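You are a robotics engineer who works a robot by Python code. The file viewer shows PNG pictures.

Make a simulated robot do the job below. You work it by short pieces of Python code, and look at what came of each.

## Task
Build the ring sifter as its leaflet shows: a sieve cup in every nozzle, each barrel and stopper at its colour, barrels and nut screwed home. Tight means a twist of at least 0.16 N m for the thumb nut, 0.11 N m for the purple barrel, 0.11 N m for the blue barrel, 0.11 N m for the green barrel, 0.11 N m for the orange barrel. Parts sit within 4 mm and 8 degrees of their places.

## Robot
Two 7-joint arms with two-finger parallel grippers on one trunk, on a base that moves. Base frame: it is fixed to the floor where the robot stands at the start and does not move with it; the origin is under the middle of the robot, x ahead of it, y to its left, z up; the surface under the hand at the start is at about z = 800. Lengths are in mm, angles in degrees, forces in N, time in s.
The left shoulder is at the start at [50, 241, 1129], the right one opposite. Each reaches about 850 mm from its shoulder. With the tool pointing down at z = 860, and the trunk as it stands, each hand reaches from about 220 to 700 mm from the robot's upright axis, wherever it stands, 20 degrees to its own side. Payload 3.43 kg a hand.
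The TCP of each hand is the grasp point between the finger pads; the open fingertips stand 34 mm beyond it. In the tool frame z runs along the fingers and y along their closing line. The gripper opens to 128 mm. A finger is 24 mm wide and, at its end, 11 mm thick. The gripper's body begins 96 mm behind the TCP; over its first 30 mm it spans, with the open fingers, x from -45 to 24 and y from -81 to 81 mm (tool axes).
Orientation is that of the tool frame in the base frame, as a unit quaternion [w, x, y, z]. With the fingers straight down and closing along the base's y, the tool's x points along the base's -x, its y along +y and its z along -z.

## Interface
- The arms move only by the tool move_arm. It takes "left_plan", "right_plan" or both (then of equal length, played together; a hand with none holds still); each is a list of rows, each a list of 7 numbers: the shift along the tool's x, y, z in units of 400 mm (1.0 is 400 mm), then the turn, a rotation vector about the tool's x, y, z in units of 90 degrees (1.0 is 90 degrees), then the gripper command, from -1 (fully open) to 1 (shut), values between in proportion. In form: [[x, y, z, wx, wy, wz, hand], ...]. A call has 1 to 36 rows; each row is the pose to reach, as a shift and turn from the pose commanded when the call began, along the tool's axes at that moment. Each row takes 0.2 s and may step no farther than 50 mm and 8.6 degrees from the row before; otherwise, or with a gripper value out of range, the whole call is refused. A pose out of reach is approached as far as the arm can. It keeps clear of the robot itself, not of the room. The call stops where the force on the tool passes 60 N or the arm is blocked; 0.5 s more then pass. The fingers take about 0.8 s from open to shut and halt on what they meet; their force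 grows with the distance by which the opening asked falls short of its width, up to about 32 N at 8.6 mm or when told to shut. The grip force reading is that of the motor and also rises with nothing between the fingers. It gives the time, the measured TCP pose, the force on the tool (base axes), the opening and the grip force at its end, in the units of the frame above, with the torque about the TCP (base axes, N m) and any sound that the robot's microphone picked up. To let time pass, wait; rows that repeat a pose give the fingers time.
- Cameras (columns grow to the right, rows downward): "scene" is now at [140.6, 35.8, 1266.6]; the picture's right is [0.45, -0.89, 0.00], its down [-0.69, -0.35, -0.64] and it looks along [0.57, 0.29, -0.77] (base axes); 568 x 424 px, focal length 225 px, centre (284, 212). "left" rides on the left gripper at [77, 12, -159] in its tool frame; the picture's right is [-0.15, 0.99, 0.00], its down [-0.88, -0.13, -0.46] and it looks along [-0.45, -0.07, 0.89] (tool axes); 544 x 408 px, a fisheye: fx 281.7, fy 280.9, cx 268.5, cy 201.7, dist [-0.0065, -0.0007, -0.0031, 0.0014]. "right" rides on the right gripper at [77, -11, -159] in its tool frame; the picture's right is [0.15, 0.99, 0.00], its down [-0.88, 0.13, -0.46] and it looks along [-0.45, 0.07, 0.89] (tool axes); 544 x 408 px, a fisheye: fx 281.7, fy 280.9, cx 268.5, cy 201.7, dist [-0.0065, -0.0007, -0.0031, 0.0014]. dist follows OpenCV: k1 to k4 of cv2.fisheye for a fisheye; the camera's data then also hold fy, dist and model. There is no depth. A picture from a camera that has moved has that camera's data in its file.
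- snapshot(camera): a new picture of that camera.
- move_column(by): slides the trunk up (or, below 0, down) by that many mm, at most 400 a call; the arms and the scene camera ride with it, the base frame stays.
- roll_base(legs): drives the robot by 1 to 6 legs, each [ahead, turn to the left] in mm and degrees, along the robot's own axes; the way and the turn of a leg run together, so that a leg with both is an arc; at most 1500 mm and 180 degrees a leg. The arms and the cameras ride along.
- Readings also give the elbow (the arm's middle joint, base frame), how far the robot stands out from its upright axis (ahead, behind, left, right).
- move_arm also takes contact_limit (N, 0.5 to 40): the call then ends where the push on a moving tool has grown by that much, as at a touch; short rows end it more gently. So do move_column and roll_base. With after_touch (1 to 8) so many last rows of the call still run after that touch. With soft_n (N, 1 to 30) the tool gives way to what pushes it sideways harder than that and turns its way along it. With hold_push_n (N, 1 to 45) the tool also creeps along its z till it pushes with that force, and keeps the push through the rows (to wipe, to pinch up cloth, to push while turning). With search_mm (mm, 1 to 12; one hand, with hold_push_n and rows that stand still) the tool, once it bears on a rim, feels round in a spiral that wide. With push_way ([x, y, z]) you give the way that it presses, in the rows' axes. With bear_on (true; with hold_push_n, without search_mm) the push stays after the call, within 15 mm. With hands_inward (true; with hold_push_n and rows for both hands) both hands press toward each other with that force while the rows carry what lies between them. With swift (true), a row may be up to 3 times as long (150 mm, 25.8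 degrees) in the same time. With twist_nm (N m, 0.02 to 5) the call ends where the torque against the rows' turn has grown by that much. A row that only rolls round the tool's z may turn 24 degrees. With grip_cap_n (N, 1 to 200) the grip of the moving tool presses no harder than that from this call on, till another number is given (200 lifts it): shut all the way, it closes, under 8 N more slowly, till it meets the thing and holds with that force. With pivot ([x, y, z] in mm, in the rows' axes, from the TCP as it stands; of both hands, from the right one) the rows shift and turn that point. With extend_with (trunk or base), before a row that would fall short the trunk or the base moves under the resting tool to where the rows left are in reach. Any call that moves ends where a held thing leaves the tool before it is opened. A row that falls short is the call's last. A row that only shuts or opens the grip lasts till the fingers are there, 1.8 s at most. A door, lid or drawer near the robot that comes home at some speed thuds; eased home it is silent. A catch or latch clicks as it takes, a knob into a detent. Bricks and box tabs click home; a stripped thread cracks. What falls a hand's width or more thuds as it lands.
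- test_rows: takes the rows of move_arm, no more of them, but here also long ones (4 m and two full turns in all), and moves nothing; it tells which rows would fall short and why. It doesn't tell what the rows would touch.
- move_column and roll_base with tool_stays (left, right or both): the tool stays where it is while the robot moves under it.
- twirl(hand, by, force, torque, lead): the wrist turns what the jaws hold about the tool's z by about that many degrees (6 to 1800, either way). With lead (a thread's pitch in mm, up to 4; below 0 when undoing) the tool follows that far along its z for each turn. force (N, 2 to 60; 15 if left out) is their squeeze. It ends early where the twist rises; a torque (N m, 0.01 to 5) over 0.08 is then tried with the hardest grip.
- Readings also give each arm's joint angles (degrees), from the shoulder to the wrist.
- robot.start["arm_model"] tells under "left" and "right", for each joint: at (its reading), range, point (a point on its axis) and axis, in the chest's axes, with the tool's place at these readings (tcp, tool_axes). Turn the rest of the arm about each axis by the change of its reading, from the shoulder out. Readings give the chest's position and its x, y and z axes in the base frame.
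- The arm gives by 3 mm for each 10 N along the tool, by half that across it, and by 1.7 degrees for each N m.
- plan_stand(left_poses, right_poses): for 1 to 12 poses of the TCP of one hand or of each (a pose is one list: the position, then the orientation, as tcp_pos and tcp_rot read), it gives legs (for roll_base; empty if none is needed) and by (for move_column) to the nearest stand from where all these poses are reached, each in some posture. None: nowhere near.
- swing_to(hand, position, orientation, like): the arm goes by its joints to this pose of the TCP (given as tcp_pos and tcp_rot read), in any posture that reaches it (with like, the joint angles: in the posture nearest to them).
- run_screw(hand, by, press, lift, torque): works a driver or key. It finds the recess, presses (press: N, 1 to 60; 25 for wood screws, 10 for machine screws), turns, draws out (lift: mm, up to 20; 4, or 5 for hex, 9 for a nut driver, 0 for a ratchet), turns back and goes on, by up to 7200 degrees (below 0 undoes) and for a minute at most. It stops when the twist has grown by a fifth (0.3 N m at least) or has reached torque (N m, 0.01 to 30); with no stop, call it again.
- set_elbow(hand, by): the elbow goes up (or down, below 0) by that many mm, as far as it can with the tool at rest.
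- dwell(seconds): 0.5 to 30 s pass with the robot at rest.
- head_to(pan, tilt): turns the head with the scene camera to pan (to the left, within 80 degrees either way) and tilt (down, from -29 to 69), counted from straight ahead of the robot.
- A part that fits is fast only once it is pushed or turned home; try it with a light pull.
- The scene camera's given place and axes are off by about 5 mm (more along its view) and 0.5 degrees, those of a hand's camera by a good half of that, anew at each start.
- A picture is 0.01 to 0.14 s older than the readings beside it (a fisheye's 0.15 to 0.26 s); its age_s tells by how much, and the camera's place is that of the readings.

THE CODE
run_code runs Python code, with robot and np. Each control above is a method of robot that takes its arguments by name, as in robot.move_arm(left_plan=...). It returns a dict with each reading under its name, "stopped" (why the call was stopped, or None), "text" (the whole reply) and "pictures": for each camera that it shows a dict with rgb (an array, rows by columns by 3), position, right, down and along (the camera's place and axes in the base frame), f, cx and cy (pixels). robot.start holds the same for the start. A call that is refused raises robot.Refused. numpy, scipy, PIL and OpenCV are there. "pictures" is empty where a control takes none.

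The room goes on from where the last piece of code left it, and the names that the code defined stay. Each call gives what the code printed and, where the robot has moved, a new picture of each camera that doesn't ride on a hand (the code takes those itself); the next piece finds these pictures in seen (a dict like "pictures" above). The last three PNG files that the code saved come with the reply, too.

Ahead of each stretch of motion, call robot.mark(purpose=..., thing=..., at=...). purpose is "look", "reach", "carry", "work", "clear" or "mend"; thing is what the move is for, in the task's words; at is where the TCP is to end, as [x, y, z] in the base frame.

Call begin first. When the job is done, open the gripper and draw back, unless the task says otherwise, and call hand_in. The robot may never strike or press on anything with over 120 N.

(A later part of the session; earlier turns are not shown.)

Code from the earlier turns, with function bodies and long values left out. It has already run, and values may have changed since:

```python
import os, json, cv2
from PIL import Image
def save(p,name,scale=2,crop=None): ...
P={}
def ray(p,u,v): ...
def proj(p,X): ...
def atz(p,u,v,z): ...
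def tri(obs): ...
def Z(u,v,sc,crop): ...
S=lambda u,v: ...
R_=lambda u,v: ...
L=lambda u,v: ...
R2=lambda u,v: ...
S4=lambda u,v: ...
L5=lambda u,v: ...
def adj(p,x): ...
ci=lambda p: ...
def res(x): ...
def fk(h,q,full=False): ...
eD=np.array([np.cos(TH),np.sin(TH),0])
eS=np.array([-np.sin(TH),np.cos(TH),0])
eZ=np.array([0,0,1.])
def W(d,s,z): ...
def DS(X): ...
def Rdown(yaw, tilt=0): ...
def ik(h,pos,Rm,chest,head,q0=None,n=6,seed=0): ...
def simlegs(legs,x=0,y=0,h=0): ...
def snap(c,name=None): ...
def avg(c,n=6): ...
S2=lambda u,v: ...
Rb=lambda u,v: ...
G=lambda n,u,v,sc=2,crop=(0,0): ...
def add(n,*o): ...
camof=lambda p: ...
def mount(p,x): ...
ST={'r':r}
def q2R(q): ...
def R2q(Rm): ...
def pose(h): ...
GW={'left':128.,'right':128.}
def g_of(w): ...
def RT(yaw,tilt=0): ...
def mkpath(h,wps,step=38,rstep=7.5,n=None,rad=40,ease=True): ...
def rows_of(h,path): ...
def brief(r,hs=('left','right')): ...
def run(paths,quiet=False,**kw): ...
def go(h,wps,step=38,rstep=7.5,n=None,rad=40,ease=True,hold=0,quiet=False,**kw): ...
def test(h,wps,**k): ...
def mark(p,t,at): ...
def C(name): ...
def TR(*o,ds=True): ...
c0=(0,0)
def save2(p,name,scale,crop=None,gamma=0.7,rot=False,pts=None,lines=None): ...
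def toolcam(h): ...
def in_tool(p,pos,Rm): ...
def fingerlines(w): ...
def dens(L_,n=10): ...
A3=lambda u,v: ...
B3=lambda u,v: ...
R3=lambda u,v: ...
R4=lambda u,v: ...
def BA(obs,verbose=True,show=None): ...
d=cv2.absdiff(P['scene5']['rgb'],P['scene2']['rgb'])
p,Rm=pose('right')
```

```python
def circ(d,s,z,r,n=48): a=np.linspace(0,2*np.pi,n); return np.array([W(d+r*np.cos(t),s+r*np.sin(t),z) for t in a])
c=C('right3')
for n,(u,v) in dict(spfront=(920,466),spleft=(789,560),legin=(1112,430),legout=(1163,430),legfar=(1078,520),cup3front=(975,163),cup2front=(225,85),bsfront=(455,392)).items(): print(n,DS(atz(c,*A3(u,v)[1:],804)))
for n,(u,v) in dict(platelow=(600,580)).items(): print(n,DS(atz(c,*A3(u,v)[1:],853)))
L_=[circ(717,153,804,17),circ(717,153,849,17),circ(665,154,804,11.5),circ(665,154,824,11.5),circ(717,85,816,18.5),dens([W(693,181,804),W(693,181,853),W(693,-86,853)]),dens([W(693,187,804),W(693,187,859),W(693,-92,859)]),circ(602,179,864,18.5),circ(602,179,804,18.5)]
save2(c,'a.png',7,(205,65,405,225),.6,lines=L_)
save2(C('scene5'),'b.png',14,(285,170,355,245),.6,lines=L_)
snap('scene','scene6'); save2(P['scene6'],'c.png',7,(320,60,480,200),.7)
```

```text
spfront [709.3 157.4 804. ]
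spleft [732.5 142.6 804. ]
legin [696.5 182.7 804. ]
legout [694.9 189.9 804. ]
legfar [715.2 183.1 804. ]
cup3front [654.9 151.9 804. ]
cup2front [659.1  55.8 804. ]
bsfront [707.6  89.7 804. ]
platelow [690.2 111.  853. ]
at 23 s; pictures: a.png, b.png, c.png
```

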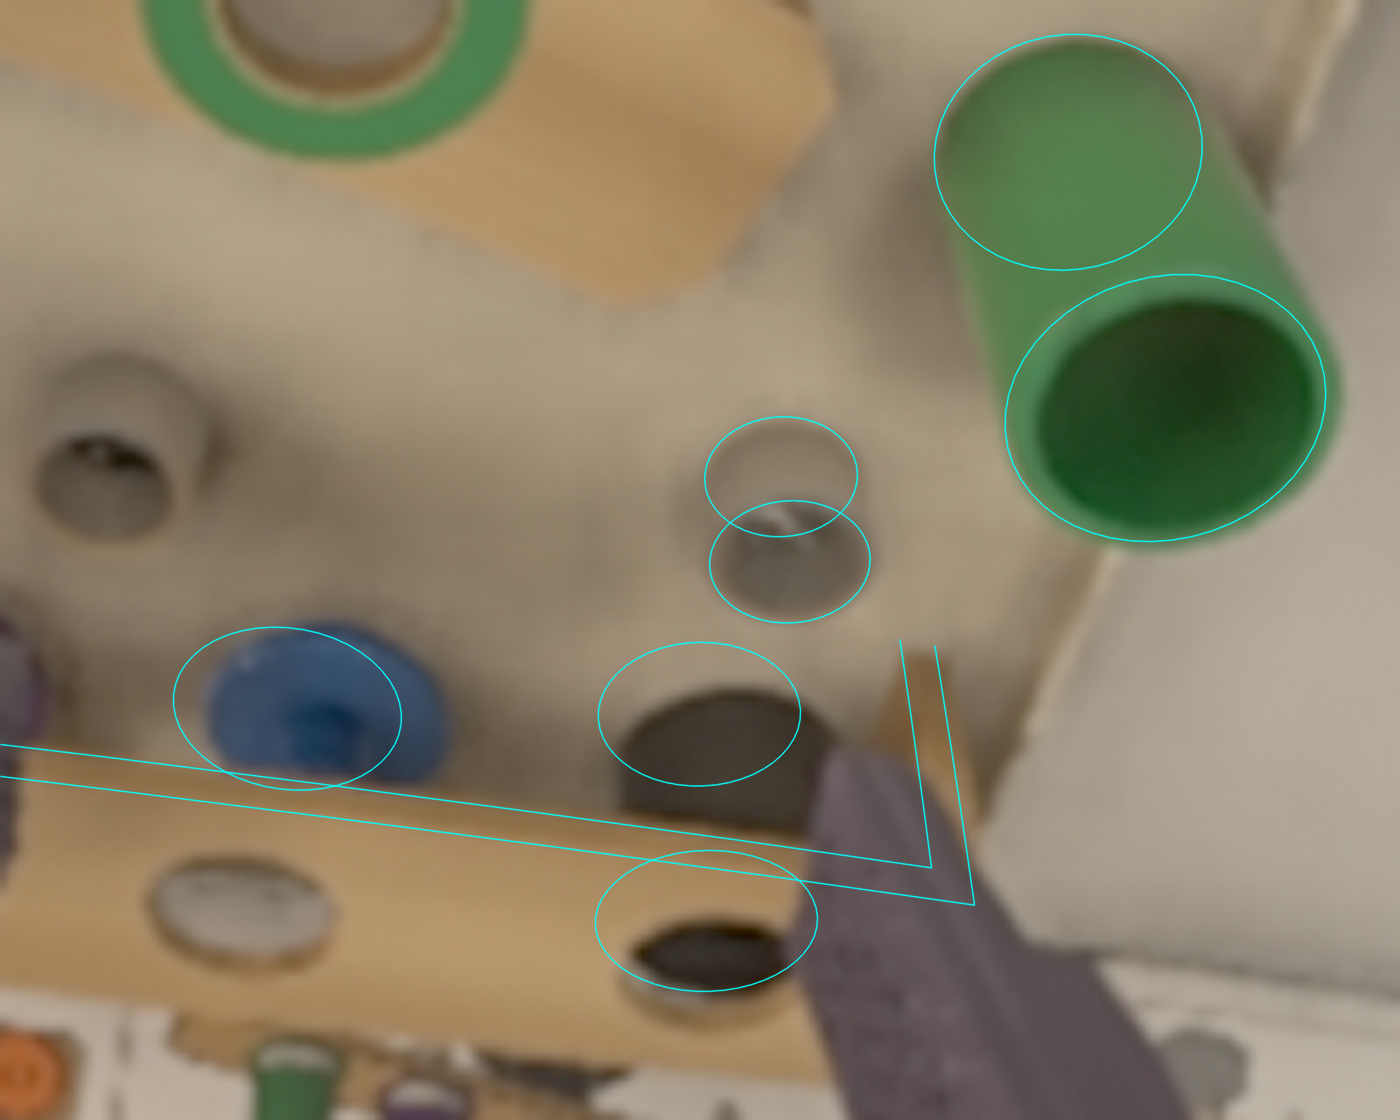

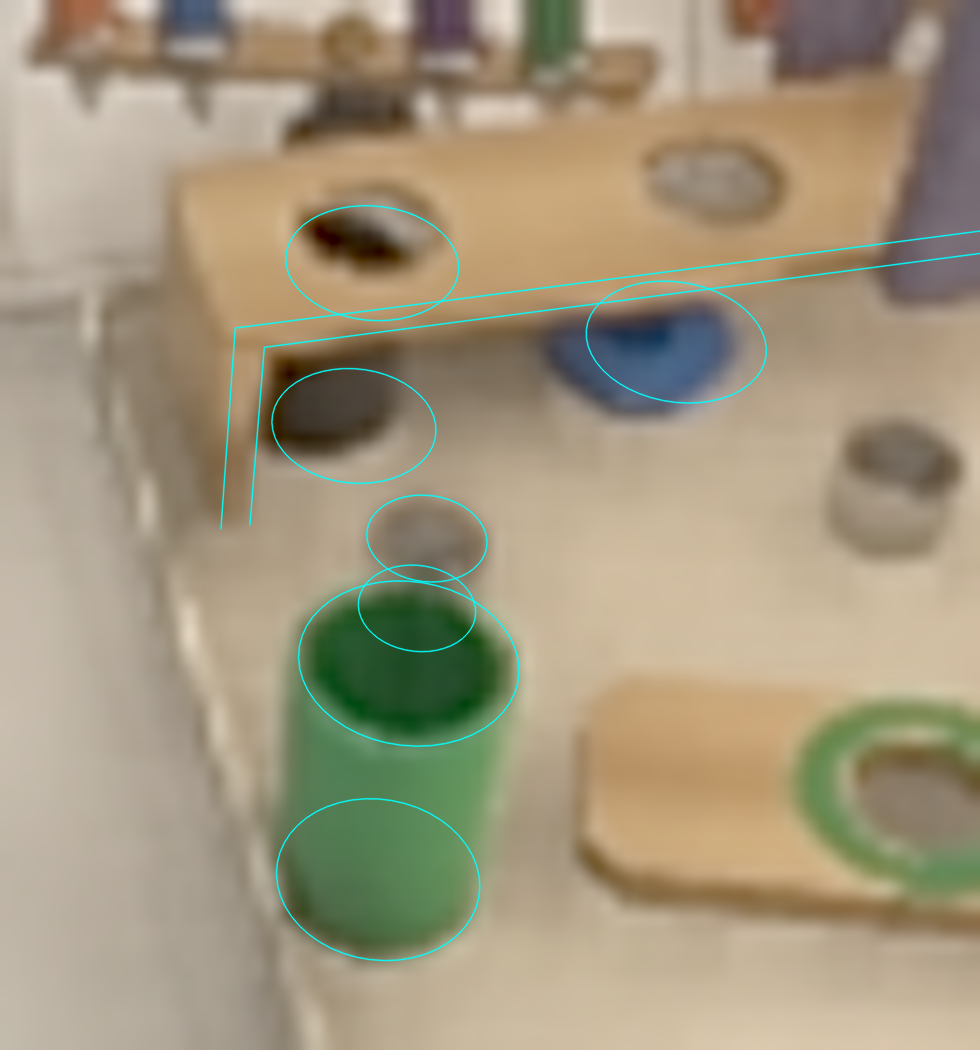

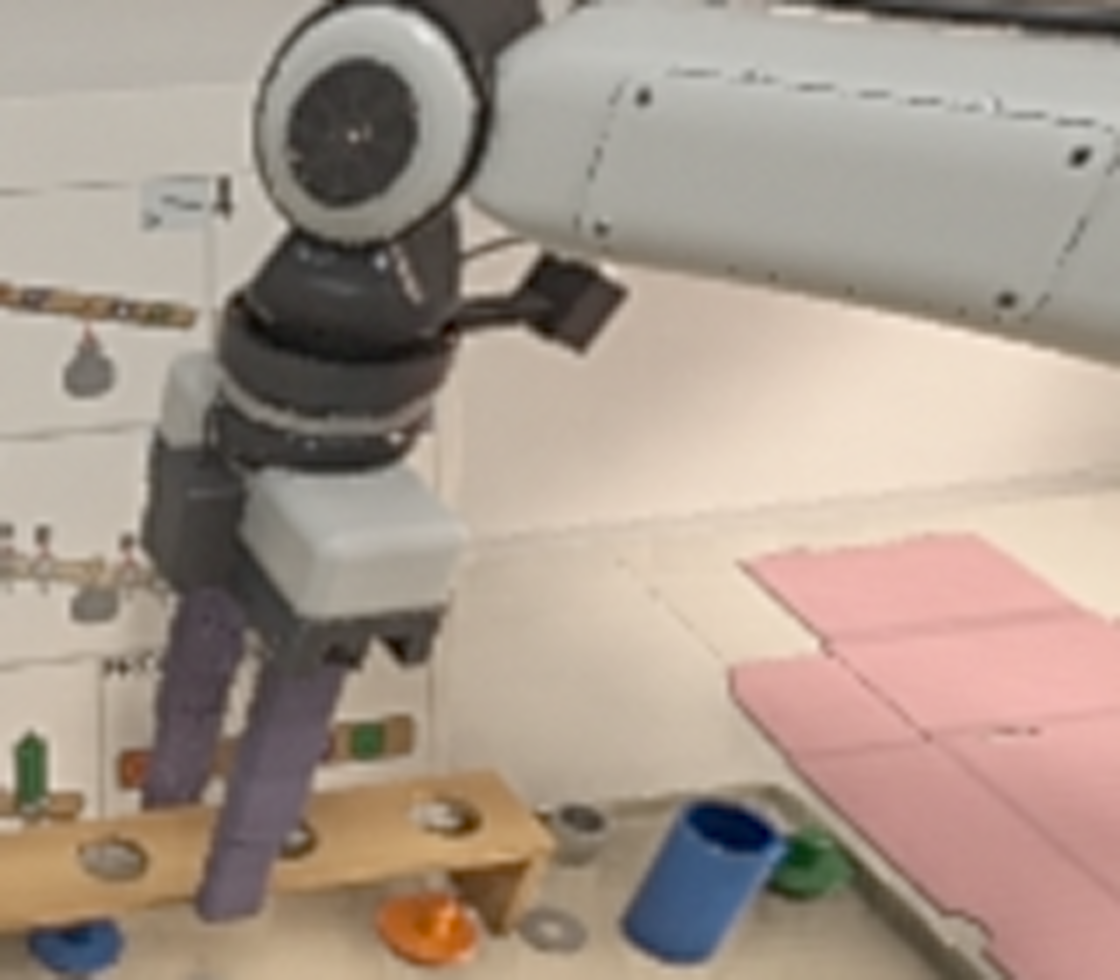

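```python
def boxpts(x,y,z,st=3.):
    g=[np.linspace(a,b,max(2,int(abs(b-a)/st)+1)) for a,b in(x,y,z)]
    Xg=np.stack(np.meshgrid(*g,indexing='ij'),-1); m=np.zeros(Xg.shape[:3],bool); m[[0,-1]]=1;m[:,[0,-1]]=1;m[:,:,[0,-1]]=1
    return Xg[m]
def handpts(w,h='right'):
    o={}
    for sg,n in((1,'fL'),(-1,'fR')):
        a=np.r_[boxpts((-12,12),(w/2,w/2+11),(-11,34),1.5),boxpts((-13,13),(w/2,w/2+18),(-96,-11))]; a[:,1]*=sg; o[n]=a
    o['body']=np.r_[boxpts((-45,24),(-81,81),(-150,-96),6),boxpts((-42,42),(-42,42),(-280,-150),10)]
    cy=-11 if h=='right' else 12
    o['cam']=boxpts((62,102),(cy-18,cy+18),(-192,-152),5)
    return o
def sd_box(Pt,lo,hi):
    q=np.maximum(np.array(lo)-Pt,Pt-np.array(hi)); return np.linalg.norm(np.maximum(q,0),axis=1)+np.minimum(q.max(1),0)
def sd_cyl(Pt,d,s,r,z0,z1):
    q=np.stack([np.hypot(Pt[:,0]-d,Pt[:,1]-s)-r,np.maximum(z0-Pt[:,2],Pt[:,2]-z1)],1); return np.linalg.norm(np.maximum(q,0),axis=1)+np.minimum(q.max(1),0)
def sd_beam(Pt,c=(552,-38),ang=18.6,z=(803,822)):
    a=np.radians(ang); u=(Pt[:,0]-c[0])*np.sin(a)+(Pt[:,1]-c[1])*np.cos(a); v=(Pt[:,0]-c[0])*np.cos(a)-(Pt[:,1]-c[1])*np.sin(a)
    return sd_box(np.stack([u,v,Pt[:,2]],1),(-185,-23,z[0]),(185,23,z[1]))
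OB=dict(floor=lambda p:p[:,2]-803.5,plate=lambda p:sd_box(p,(693,-92,853),(743,190,859)),leg=lambda p:sd_box(p,(693,183,803),(743,190,853)),legR=lambda p:sd_box(p,(693,-92,803),(743,-85,853)),
 cup3=lambda p:sd_cyl(p,666,153,11.5,803,824),cup2=lambda p:sd_cyl(p,670,56,11.5,803,824),gbar=lambda p:sd_cyl(p,602,180,19,803,865),pbar=lambda p:sd_cyl(p,483,175,19,803,865),obar=lambda p:sd_cyl(p,434,45,19,803,865),
 n1=lambda p:sd_cyl(p,439,-13,20,803,871),n2=lambda p:sd_cyl(p,437,-64,20,803,871),beam=sd_beam,bstop=lambda p:np.minimum(sd_cyl(p,718,92,19,803,817),sd_cyl(p,718,92,6,803,833)),pstop=lambda p:np.minimum(sd_cyl(p,633,-8,19,803,817),sd_cyl(p,633,-8,6,803,833)),
 leaflet=lambda p:np.where((p[:,1]>-92)&(p[:,1]<330)&(p[:,2]<1075),(765+0.535*(p[:,2]-800)-p[:,0])*0.882,99))
MDS=np.array([eD,eS,eZ])
def clear(pos,Rm,w,obs_=None,h='right',top=5):
    out=[]
    for n,a in handpts(w,h).items():
        Pt=(a@Rm.T+pos)@MDS.T
        for k,f in (obs_ or OB).items(): out.append((round(float(f(Pt).min()),1),n,k))
    return sorted(out)[:top]
def RTF(yaw,tilt,flip=False): return RT(yaw,tilt)@(np.diag([-1.,-1,1]) if flip else np.eye(3))
def sp_pose(yaw,tilt,alpha,c=(727.5,160.5),rad=18,zlow=805,flip=False,lat=0):
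    a=np.radians(yaw); t=np.radians(tilt); f=np.array([np.cos(a),np.sin(a)]); l=np.array([-np.sin(a),np.cos(a)])
    lead=np.array(c)-f*rad*np.sin(np.radians(alpha))+l*lat
    Rm=RT(yaw,tilt); pos=W(lead[0],lead[1],zlow+24*np.sin(t))-Rm@[-12,0,34]
    return pos,RTF(yaw,tilt,flip),2*rad*np.cos(np.radians(alpha))
for flip in(False,True):
  for yaw,tilt,al in[(20,57,30),(25,60,25),(30,62,22),(30,62,28),(35,65,18),(40,68,12)]:
    p,Rm,w=sp_pose(yaw,tilt,al,flip=flip); print(flip,yaw,tilt,al,clear(p,Rm,w+1,top=6))
```

```text
False 20 57 30 [(-0.7, 'fL', 'cup3'), (0.1, 'fL', 'leg'), (0.9, 'fR', 'plate'), (1.5, 'fL', 'floor'), (1.5, 'fR', 'floor'), (7.2, 'body', 'gbar')]
False 25 60 25 [(-1.8, 'fL', 'cup3'), (-0.3, 'fR', 'plate'), (0.5, 'fL', 'leg'), (1.5, 'fL', 'floor'), (1.5, 'fR', 'floor'), (9.3, 'body', 'gbar')]
False 30 62 22 [(-2.8, 'fL', 'cup3'), (-0.9, 'cam', 'beam'), (-0.9, 'fR', 'plate'), (1.5, 'fL', 'floor'), (1.5, 'fL', 'leg'), (1.5, 'fR', 'floor')]
False 30 62 28 [(-3.3, 'fL', 'cup3'), (-0.9, 'fR', 'plate'), (-0.3, 'cam', 'beam'), (1.5, 'fL', 'floor'), (1.5, 'fR', 'floor'), (3.0, 'fL', 'leg')]
False 35 65 18 [(-9.1, 'cam', 'beam'), (-3.8, 'fL', 'cup3'), (-1.5, 'cam', 'floor'), (-1.5, 'fR', 'plate'), (1.5, 'fL', 'floor'), (1.5, 'fR', 'floor')]
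False 40 68 12 [(-12.3, 'cam', 'floor'), (-9.4, 'cam', 'beam'), (-5.0, 'fL', 'cup3'), (-2.3, 'fR', 'plate'), (0.4, 'fR', 'bstop'), (1.5, 'fL', 'floor')]
True 20 57 30 [(-0.7, 'fR', 'cup3'), (0.1, 'fR', 'leg'), (0.9, 'fL', 'plate'), (1.5, 'fL', 'floor'), (1.5, 'fR', 'floor'), (6.7, 'body', 'gbar')]
True 25 60 25 [(-1.8, 'fR', 'cup3'), (-0.3, 'fL', 'plate'), (0.5, 'fR', 'leg'), (1.5, 'fL', 'floor'), (1.5, 'fR', 'floor'), (9.3, 'body', 'gbar')]
True 30 62 22 [(-2.8, 'fR', 'cup3'), (-0.9, 'fL', 'plate'), (1.5, 'fL', 'floor'), (1.5, 'fR', 'floor'), (1.5, 'fR', 'leg'), (7.4, 'fL', 'bstop')]
True 30 62 28 [(-3.3, 'fR', 'cup3'), (-0.9, 'fL', 'plate'), (1.5, 'fL', 'floor'), (1.5, 'fR', 'floor'), (3.0, 'fR', 'leg'), (8.2, 'fL', 'bstop')]
True 35 65 18 [(-3.8, 'fR', 'cup3'), (-1.5, 'fL', 'plate'), (1.5, 'fL', 'floor'), (1.5, 'fR', 'floor'), (2.2, 'fR', 'leg'), (3.5, 'fL', 'bstop')]
True 40 68 12 [(-5.0, 'fR', 'cup3'), (-2.3, 'fL', 'plate'), (0.4, 'fL', 'bstop'), (1.1, 'body', 'beam'), (1.5, 'fL', 'floor'), (1.5, 'fR', 'floor')]
at 23 s; pictures: none, as the robot has not moved
```

```python
p,Rm=pose('right')
mark('clear','fixed rack',p+[0,0,30])
r=go('right',[(None,None,66)],n=2,quiet=True)
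tgt=W(666,153,885)
mark('reach','sieve cup that blocks the spacer',W(666,153,843))
r=go('right',[(p+[0,0,45],None,66),(W(672,135,930),RT(25,0),44),(tgt,RT(0,0),38)],rad=25)
P['right7']=avg('right',3); c=C('right7')
save2(c,'a.png',5,(140,60,400,270),.65,lines=[circ(666,153,824,11.5),circ(666,153,804,11.5),circ(727.5,160.5,804,18),circ(602,180,865,19),dens([W(693,-92,859),W(693,190,859),W(743,190,859)])])
```

```text
right DS [667.  151.4 887.5] yaw -0.1 tilt 0.3 F [1.0, -0.1, 0.0]  T [0.05, -0.02, -0.04] w 39.7 ff 0.2 q [91.2, 68.9, -93.0, 106.7, 89.8, -87.8, 62.9]
t 27.6 stopped: None | ["right joints allow a turn about the tool's z of: [110.0, -230.0]"]
at 28 s; pictures: scene, a.png
```

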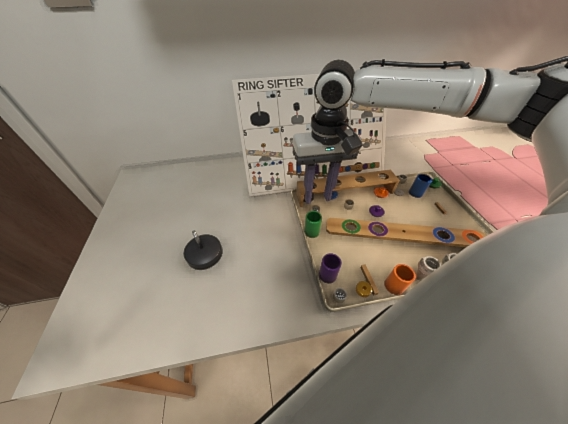

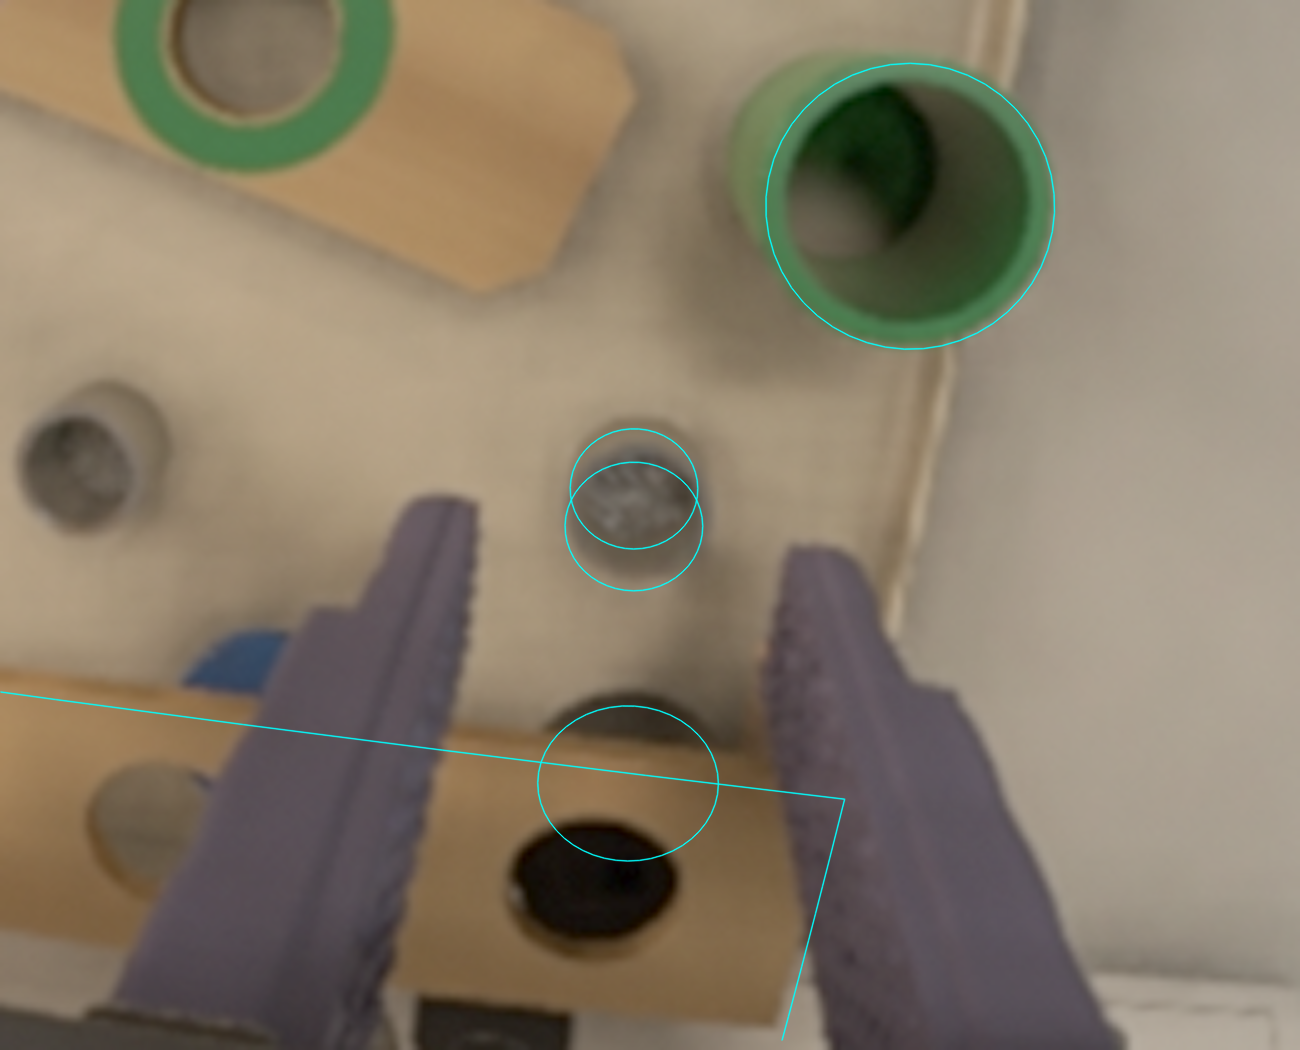

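```python
c=C('right7'); print(DS(atz(c,*Z(622,878,5,(140,60)),844)),DS(atz(c,*Z(592,890,5,(140,60)),859)),DS(atz(c,*Z(630,691,5,(140,60)),804)),DS(atz(c,*Z(630,742,5,(140,60)),853)))
r=go('right',[(W(664,153,850),RT(0,0),38)],step=20,quiet=True)
p,Rm=pose('right')
r=go('right',[(p+[0,0,-17],None,None)],n=8,ease=False,contact_limit=2.5)
p,Rm=pose('right'); print('floor',p[2]-34)
r=go('right',[(p+[0,0,4],None,10)],n=1,hold=2,grip_cap_n=10)
P['right8']=avg('right',3); save2(C('right8'),'a.png',7,(190,100,350,240),.65)
```

```text
[722.7 159.  844. ] [715.5 153.3 859. ] [706.5 158.1 804. ] [690.9 156.  853. ]
right DS [663.7 155.2 837.5] yaw 0.0 tilt 0.1 F [-1.1, 0.1, 0.4]  T [0.0, -0.02, 0.01] w 42.3 ff 0.0 q [86.7, 67.6, -96.7, 105.5, 86.2, -81.0, 63.3]
t 30.9 stopped: stopped in row 7 (right hand): the force on the tool changed by as much as was asked; the commanded pose now lies on the row's line, as far along as the tool got | ["right joints allow a turn about the tool's z of: [110.0, -230.0]", "stopped in row 7 (right hand): the force on the tool changed by as much as was asked; the commanded pose now lies on the row's line, as far along as the tool got"]
floor 803.5
right DS [663.1 152.7 841.9] yaw 0.0 tilt 0.0 F [-0.1, 0.2, 0.1] [0.01, -0.15, 0.04] T [0.0, -0.01, -0.01] w 26.2 ff 0.0 q [87.0, 68.0, -96.4, 105.9, 86.4, -81.5, 63.4]
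t 32.0 stopped: None | ["right joints allow a turn about the tool's z of: [110.0, -230.0]"]
at 32 s; pictures: scene, a.png
```

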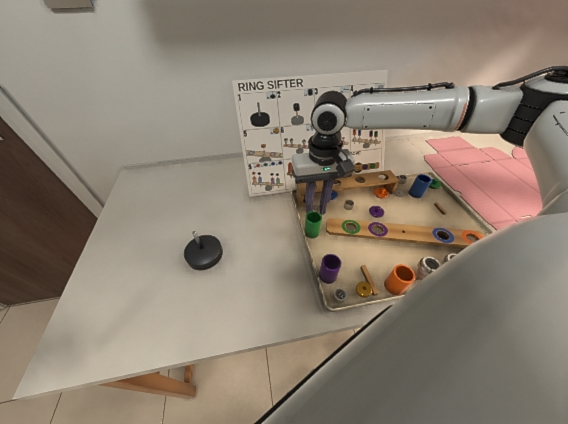

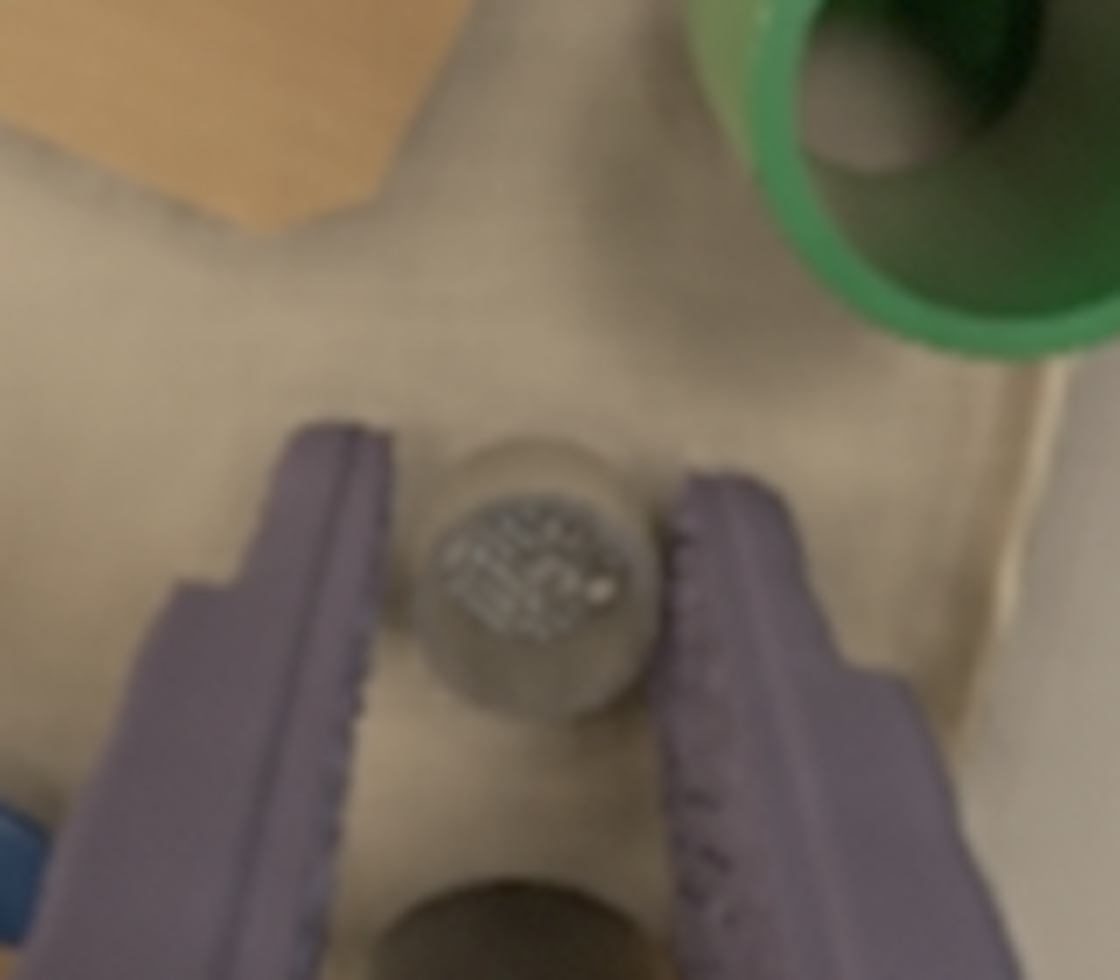

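```python
def grip(h,w,cap=None,hold=0,quiet=False):
    kw={} if cap is None else {'grip_cap_n':cap}
    r=robot.move_arm(**{h+'_plan':[[0,0,0,0,0,0,g_of(w)]]*(1+hold)},**kw); ST['r']=r; GW[h]=w
    if not quiet: brief(r,(h,))
    return r
r=grip('right',0,10)
P['right8']=avg('right',3); save2(C('right8'),'a.png',7,(190,100,350,240),.65)
if r['right_finger_force']>4 and r['right_gripper_width']>15:
    p,Rm=pose('right'); z0=p[2]
    mark('carry','sieve cup, out of the way of the spacer',W(540,135,z0))
    r=go('right',[(W(660,140,z0+45),None,None),(W(600,120,z0+50),None,None),(W(540,135,z0+40),None,None),(W(540,135,z0+6),None,None)],rad=25)
    p,Rm=pose('right')
    r=go('right',[(p+[0,0,-9],None,None)],n=4,ease=False,contact_limit=2)
    P['right9']=avg('right',3); save2(C('right9'),'b.png',2.5,None,.75)
```

```text
right DS [663.2 152.9 841.9] yaw 0.0 tilt 0.0 F [0.4, -1.0, 0.5] [-0.13, -0.38, 0.24] T [-0.01, 0.02, 0.02] w 23.8 ff 8.9 q [87.0, 67.9, -96.4, 105.9, 86.4, -81.5, 63.4]
t 32.6 stopped: None | ["right joints allow a turn about the tool's z of: [110.0, -230.0]"]
right DS [539.5 135.6 849.6] yaw 0.0 tilt 0.2 F [0.0, 0.6, 0.7]  T [0.02, 0.02, -0.04] w 23.8 ff 9.1 q [84.1, 81.0, -94.7, 134.0, 82.0, -83.2, 78.6]
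t 34.6 stopped: None | ["right joints allow a turn about the tool's z of: [90.0, -250.0]"]
right DS [540.5 135.  841.4] yaw 0.0 tilt 0.0 F [0.5, -0.8, 0.6]  T [0.01, -0.01, -0.02] w 23.8 ff 8.4 q [83.0, 80.7, -95.2, 133.6, 80.7, -82.0, 78.7]
t 36.0 stopped: stopped in row 4 (right hand): the force on the tool changed by as much as was asked; the commanded pose now lies on the row's line, as far along as the tool got | ["right joints allow a turn about the tool's z of: [90.0, -250.0]", "stopped in row 4 (right hand): the force on the tool changed by as much as was asked; the commanded pose now lies on the row's line, as far along as the tool got"]
at 36 s; pictures: scene, a.png, b.png
```

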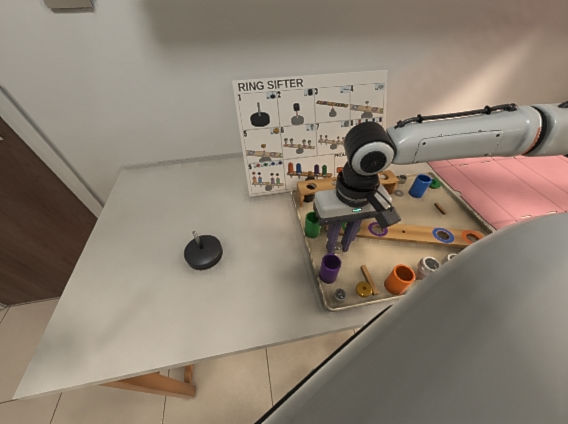

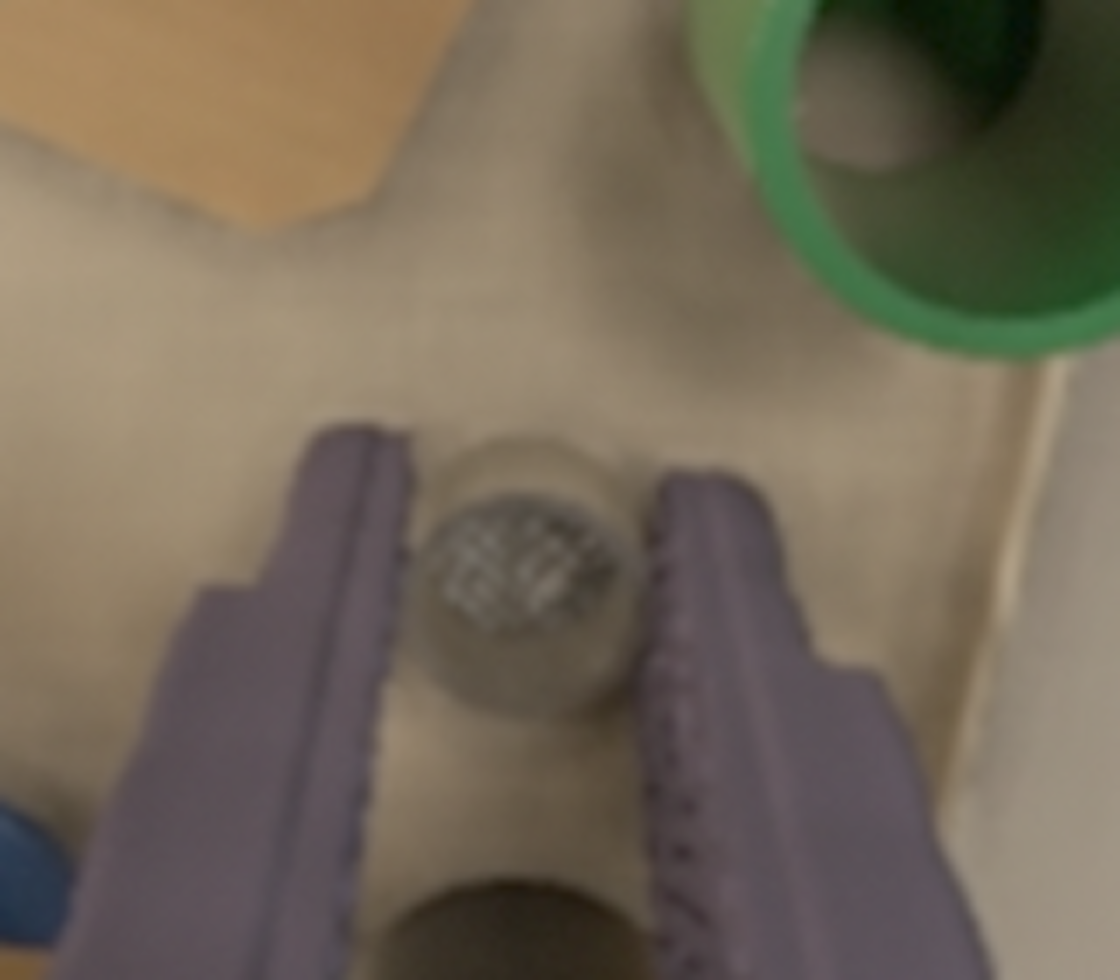

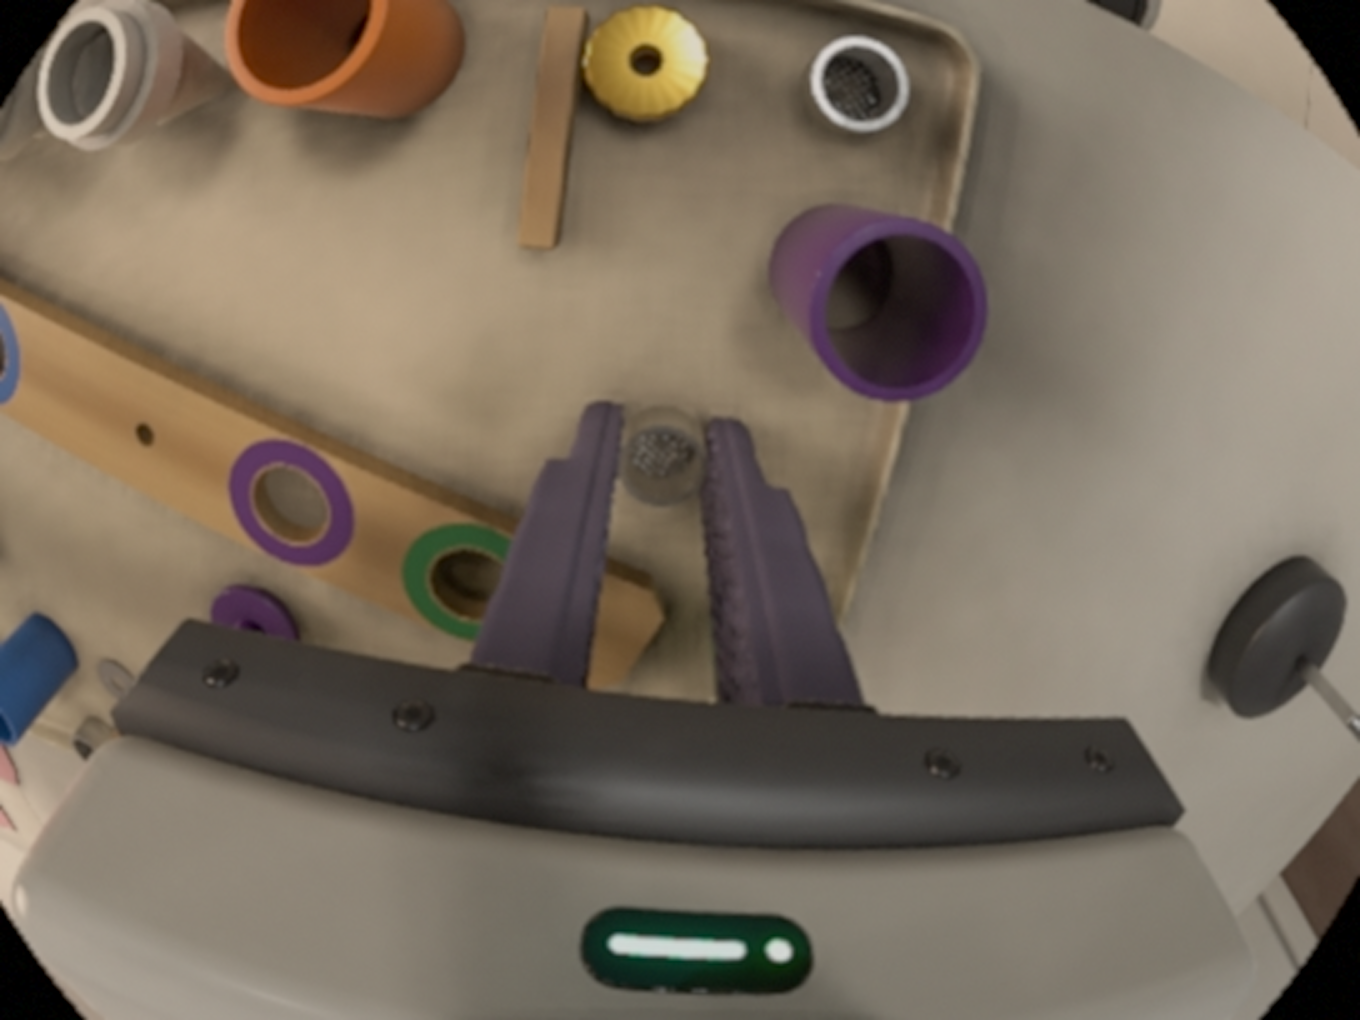

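```python
OB['cup3']=lambda p:sd_cyl(p,540,135,12,803,824)
OB['plate']=lambda p:sd_box(p,(691,-93,853),(741,189,859));OB['leg']=lambda p:sd_box(p,(691,182,803),(741,189,853));OB['cup2']=lambda p:sd_cyl(p,668,56,12,803,824)
OB['bstop']=lambda p:np.minimum(sd_cyl(p,716,91,19,803,817),sd_cyl(p,716,91,6,803,833))
SPC=(724.3,159.3)
for yaw,tilt,al in[(22,57,28),(25,58,25),(27,60,25),(28,60,22),(30,61,24)]:
    p,Rm,w=sp_pose(yaw,tilt,al,c=SPC,zlow=804.5); print(yaw,tilt,al,round(w,1),clear(p,Rm,w+1,top=7))
pg,Rg,wg=sp_pose(27,60,25,c=SPC,zlow=804.5)
pre=pg-Rg[:,2]*38+[0,0,-4]
p,Rm=pose('right')
wps=[(p+[0,0,45],None,36),(W(610,120,915),RT(18,40),36),(pre-Rg[:,2]*20+[0,0,5],Rg,35),(pre,Rg,35)]
GW['right']=36
for a,b,w in mkpath('right',wps,rad=25): print(DS(a),clear(a,b,w,top=2))
test('right',wps+[(pg,Rg,35)],rad=25)
GW['right']=0
```

```text
22 57 28 31.8 [(0.5, 'fL', 'leg'), (0.9, 'fR', 'plate'), (1.0, 'fL', 'floor'), (1.0, 'fR', 'floor'), (10.6, 'body', 'gbar'), (11.6, 'fL', 'gbar'), (12.2, 'fL', 'plate')]
25 58 25 32.6 [(-0.0, 'fR', 'plate'), (0.7, 'fL', 'leg'), (1.0, 'fL', 'floor'), (1.0, 'fR', 'floor'), (11.6, 'fR', 'bstop'), (12.2, 'fL', 'plate'), (12.8, 'body', 'gbar')]
27 60 25 32.6 [(-0.2, 'fR', 'plate'), (1.0, 'fL', 'floor'), (1.0, 'fR', 'floor'), (1.4, 'fL', 'leg'), (10.3, 'fR', 'bstop'), (12.0, 'cam', 'beam'), (13.0, 'fL', 'plate')]
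28 60 22 33.4 [(-0.6, 'fR', 'plate'), (1.0, 'fL', 'floor'), (1.0, 'fL', 'leg'), (1.0, 'fR', 'floor'), (8.5, 'cam', 'beam'), (9.2, 'fR', 'bstop'), (12.6, 'fL', 'plate')]
30 61 24 32.9 [(-1.1, 'fR', 'plate'), (1.0, 'fL', 'floor'), (1.0, 'fR', 'floor'), (2.2, 'cam', 'beam'), (2.2, 'fL', 'leg'), (8.1, 'fR', 'bstop'), (12.5, 'cam', 'floor')]
[540.5 135.  860.5] [(6.5, 'fL', 'cup3'), (6.5, 'fR', 'cup3')]
[543.1 134.4 878.2] [(20.9, 'fL', 'cup3'), (21.0, 'fR', 'cup3')]
[552.1 132.5 889.8] [(20.1, 'fL', 'gbar'), (31.1, 'fL', 'cup3')]
[565.  129.7 896.5] [(8.9, 'fL', 'gbar'), (38.8, 'fL', 'cup3')]
[575.9 127.3 901. ] [(8.8, 'fL', 'gbar'), (42.1, 'fR', 'beam')]
[586.8 125.  905.4] [(11.0, 'fL', 'gbar'), (47.0, 'fR', 'beam')]
[599.3 122.4 908.5] [(11.9, 'fL', 'gbar'), (50.9, 'fR', 'beam')]
[610.1 120.5 906.2] [(13.3, 'fL', 'gbar'), (50.2, 'fR', 'beam')]
[619.2 119.1 898.5] [(16.4, 'fL', 'gbar'), (39.3, 'fR', 'plate')]
[628.1 118.2 884.1] [(19.4, 'fL', 'gbar'), (24.1, 'fR', 'plate')]
[638.7 117.5 866.5] [(8.1, 'cam', 'obar'), (8.1, 'fR', 'plate')]
[649.6 121.2 853.7] [(3.3, 'fR', 'plate'), (5.8, 'cam', 'obar')]
[656.6 124.8 846.9] [(5.2, 'fR', 'plate'), (9.7, 'cam', 'obar')]
right hand would fall short: row 6, 7, 8, 9, 10, 11, 12 (row 6: joint 4 at its end (1 is at the shoulder); short by 11.0 mm and 7.0 degrees; another posture of the arm reaches the last pose; with extend_with the robot looks for a place from which the rows are in reach)
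at 36 s; pictures: scene
```

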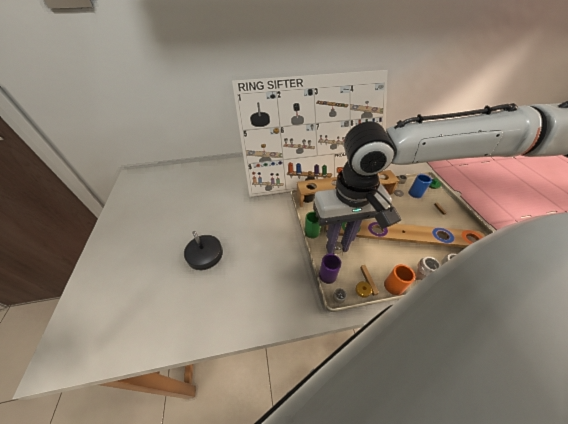

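```python
pg,Rg,wg=sp_pose(26,60,25,c=SPC,zlow=804.5)
pre=pg-Rg[:,2]*32+[0,0,-3]
p,Rm=pose('right')
wps=[(p+[0,0,40],None,36),(W(640,115,895),RT(15,18),36),(W(648,118,868),RT(24,46),35),(pre,Rg,35)]
GW['right']=36
for a,b,w in mkpath('right',wps,rad=25): print(DS(a),clear(a,b,w,top=2))
test('right',wps+[(pg,Rg,35)],rad=25)
GW['right']=0
```

```text
[540.5 135.  861.2] [(6.8, 'fL', 'cup3'), (6.8, 'fR', 'cup3')]
[553.8 132.3 882.6] [(21.1, 'fL', 'gbar'), (24.5, 'fL', 'cup3')]
[583.9 126.3 887.3] [(4.3, 'fL', 'gbar'), (29.7, 'fR', 'beam')]
[614.  120.2 891.4] [(12.7, 'fL', 'gbar'), (33.4, 'fR', 'beam')]
[632.2 116.7 893.2] [(22.0, 'fL', 'gbar'), (30.2, 'fR', 'plate')]
[639.7 116.  889.4] [(18.9, 'fR', 'plate'), (26.7, 'fL', 'gbar')]
[644.2 116.6 880.9] [(10.5, 'fR', 'plate'), (26.1, 'fL', 'plate')]
[647.1 118.  872.4] [(4.8, 'fR', 'plate'), (21.3, 'fL', 'gbar')]
[650.5 120.2 864.2] [(2.0, 'fR', 'plate'), (18.1, 'fL', 'plate')]
[654.3 123.1 856.5] [(1.6, 'fR', 'plate'), (14.9, 'fL', 'plate')]
[658.8 126.7 848.4] [(3.5, 'fR', 'plate'), (8.0, 'cam', 'obar')]
[660.7 128.3 844.9] [(4.8, 'fR', 'plate'), (9.9, 'cam', 'obar')]
every row is in reach
at 36 s; pictures: scene
```

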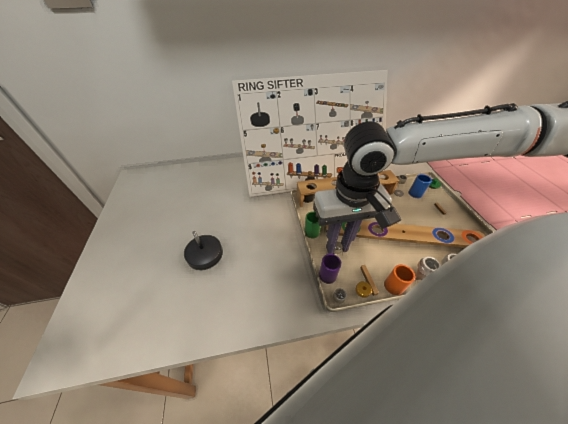

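```python
def tipP(d,s,z,Rm): return W(d,s,z)-Rm[:,2]*34
pre=pg-Rg[:,2]*24+[0,0,-3]; print(DS(pre+Rg[:,2]*34))
p,Rm=pose('right')
wps=[(p+[0,0,42]-eS*8,None,36),(W(600,108,892),RT(5,3),36),(tipP(652,118,846,RT(15,12)),RT(15,12),36),(tipP(672,132,828,RT(24,38)),RT(24,38),35),(pre,Rg,35)]
GW['right']=36
pa=mkpath('right',wps,rad=25)
for a,b,w in pa: print(DS(a),clear(a,b,w,top=2))
t=robot.test_rows(right_plan=rows_of('right',pa)); print(t['text'])
if 'every row' in t['text'] and min(clear(a,b,w,top=1)[0][0] for a,b,w in pa[1:])>4.5:
    mark('clear','sieve cup set aside',p+[0,0,40]); grip('right',38,quiet=True)
    mark('reach','black spacer under the rack',pg)
    r=go('right',wps,rad=25,hold=1)
    P['right10']=avg('right',4); save2(C('right10'),'b.png',2.5,None,.7)
```

```text
[693.4 144.2 823.9]
[540.5 131.2 861.3] [(3.9, 'fL', 'cup3'), (10.4, 'fR', 'cup3')]
[554.6 122.6 884.9] [(26.4, 'fL', 'gbar'), (26.7, 'fL', 'cup3')]
[586.8 112.7 889.7] [(18.6, 'fL', 'gbar'), (33.2, 'fR', 'beam')]
[615.4 111.1 887.4] [(22.1, 'fL', 'gbar'), (30.2, 'fR', 'beam')]
[636.  114.6 881.6] [(24.0, 'fL', 'beam'), (24.5, 'fL', 'gbar')]
[643.9 116.9 876.2] [(18.8, 'fR', 'plate'), (19.2, 'fL', 'beam')]
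[648.8 119.6 867.7] [(12.9, 'fR', 'plate'), (18.1, 'fL', 'beam')]
[651.1 121.7 861.1] [(10.3, 'fR', 'plate'), (18.2, 'fL', 'gbar')]
[654.  123.8 855.3] [(8.0, 'fR', 'plate'), (17.7, 'fL', 'floor')]
[657.8 126.2 850.1] [(6.2, 'fR', 'plate'), (14.2, 'fR', 'floor')]
[662.3 128.7 845.5] [(4.9, 'fR', 'plate'), (11.4, 'fR', 'bstop')]
[665.5 130.5 842.3] [(4.7, 'fR', 'plate'), (10.3, 'fR', 'bstop')]
[666.9 131.3 840.9] [(4.8, 'fR', 'plate'), (10.0, 'fL', 'floor')]
every row is in reach
right DS [667.2 132.8 840.8] yaw 26.5 tilt 60.1 F [-1.0, 0.6, -0.1]  T [-0.01, 0.0, 0.0] w 34.8 ff 0.0 q [68.9, 94.5, -113.7, 133.4, -23.3, -40.1, 105.4]
t 40.1 stopped: None | ["right joints allow a turn about the tool's z of: [70.0, -280.0]"]
at 40 s; pictures: scene, b.png
```

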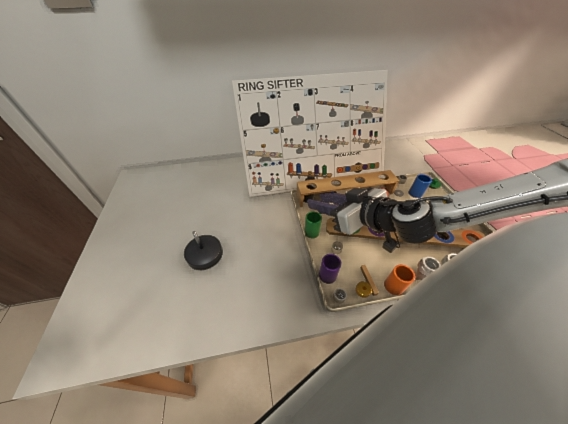

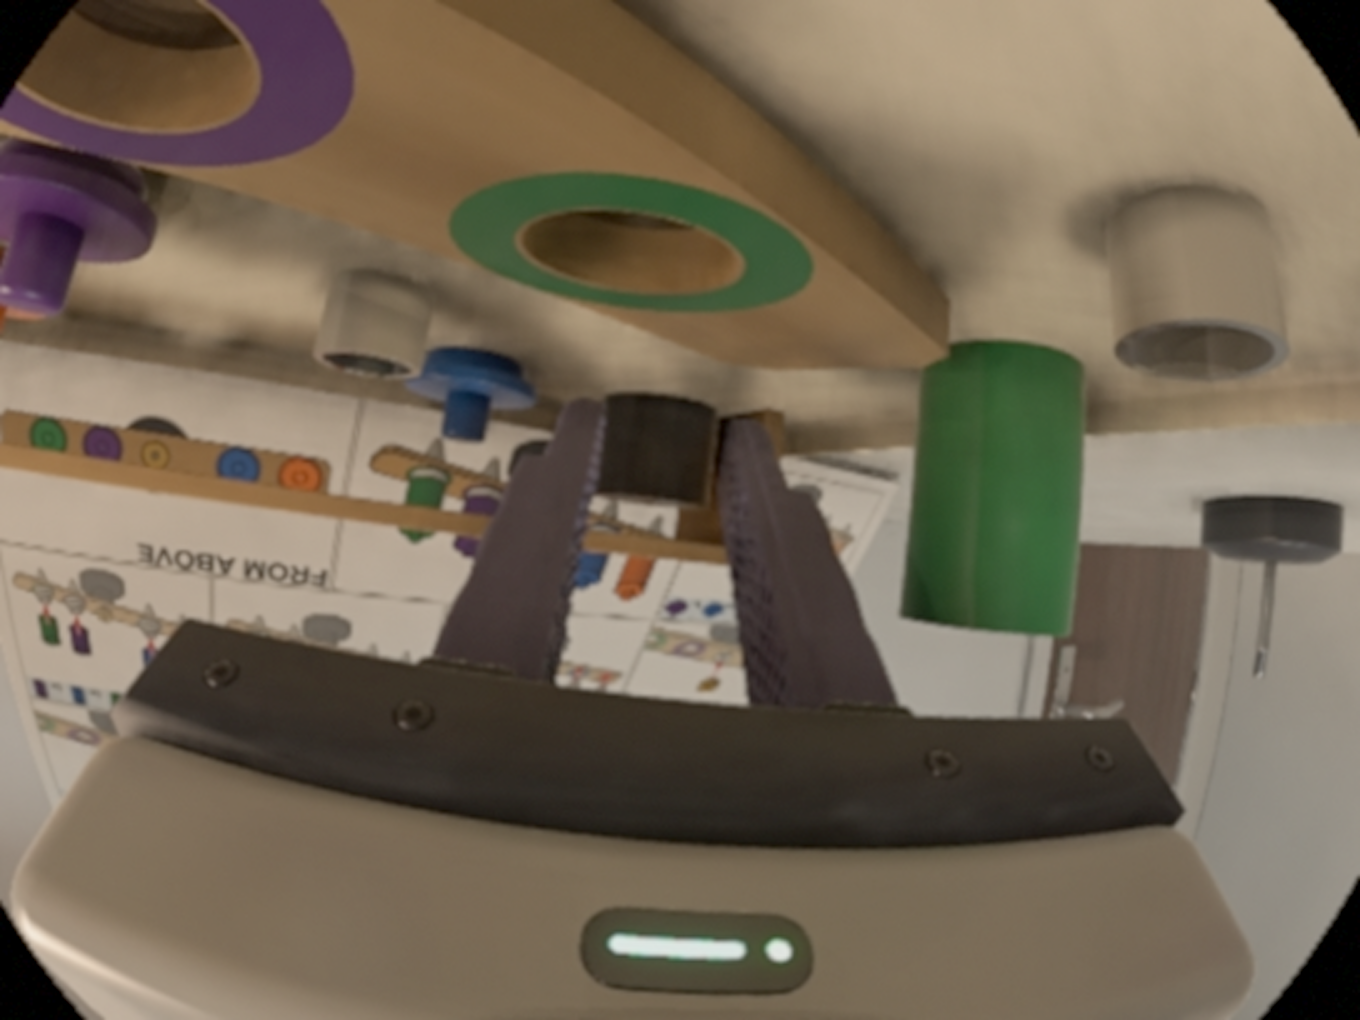

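```python
c=C('right10'); print(DS(c['position']))
L_=[circ(*SPC,803.5,18),circ(*SPC,840,18),dens([W(691,182,803.5),W(691,182,853),W(691,-86,853)]),dens([W(691,189,803.5),W(691,189,859),W(691,-92,859)]),dens([W(741,182,803.5),W(741,182,853)]),circ(602,180,865,19),circ(602,180,803.5,19),circ(716,91,815,19),circ(668,56,824,12),circ(668,56,803.5,12)]
save2(c,'a.png',9,(195,140,345,245),.55,lines=L_)
save2(c,'b.png',9,(195,140,345,245),.55)
L_+=[circ(540,135,824,12),circ(540,135,803.5,12),circ(590,447,800,42),circ(590,447,825,42),dens([W(590,447,825),W(590,447,886)]),circ(593,81,818,23),circ(593,81,818,13)]
save2(c,'c.png',3.2,(110,40,544,290),.6,lines=L_)
```

```text
[511.   45.6 851.2]
at 40 s; pictures: a.png, b.png, c.png
```

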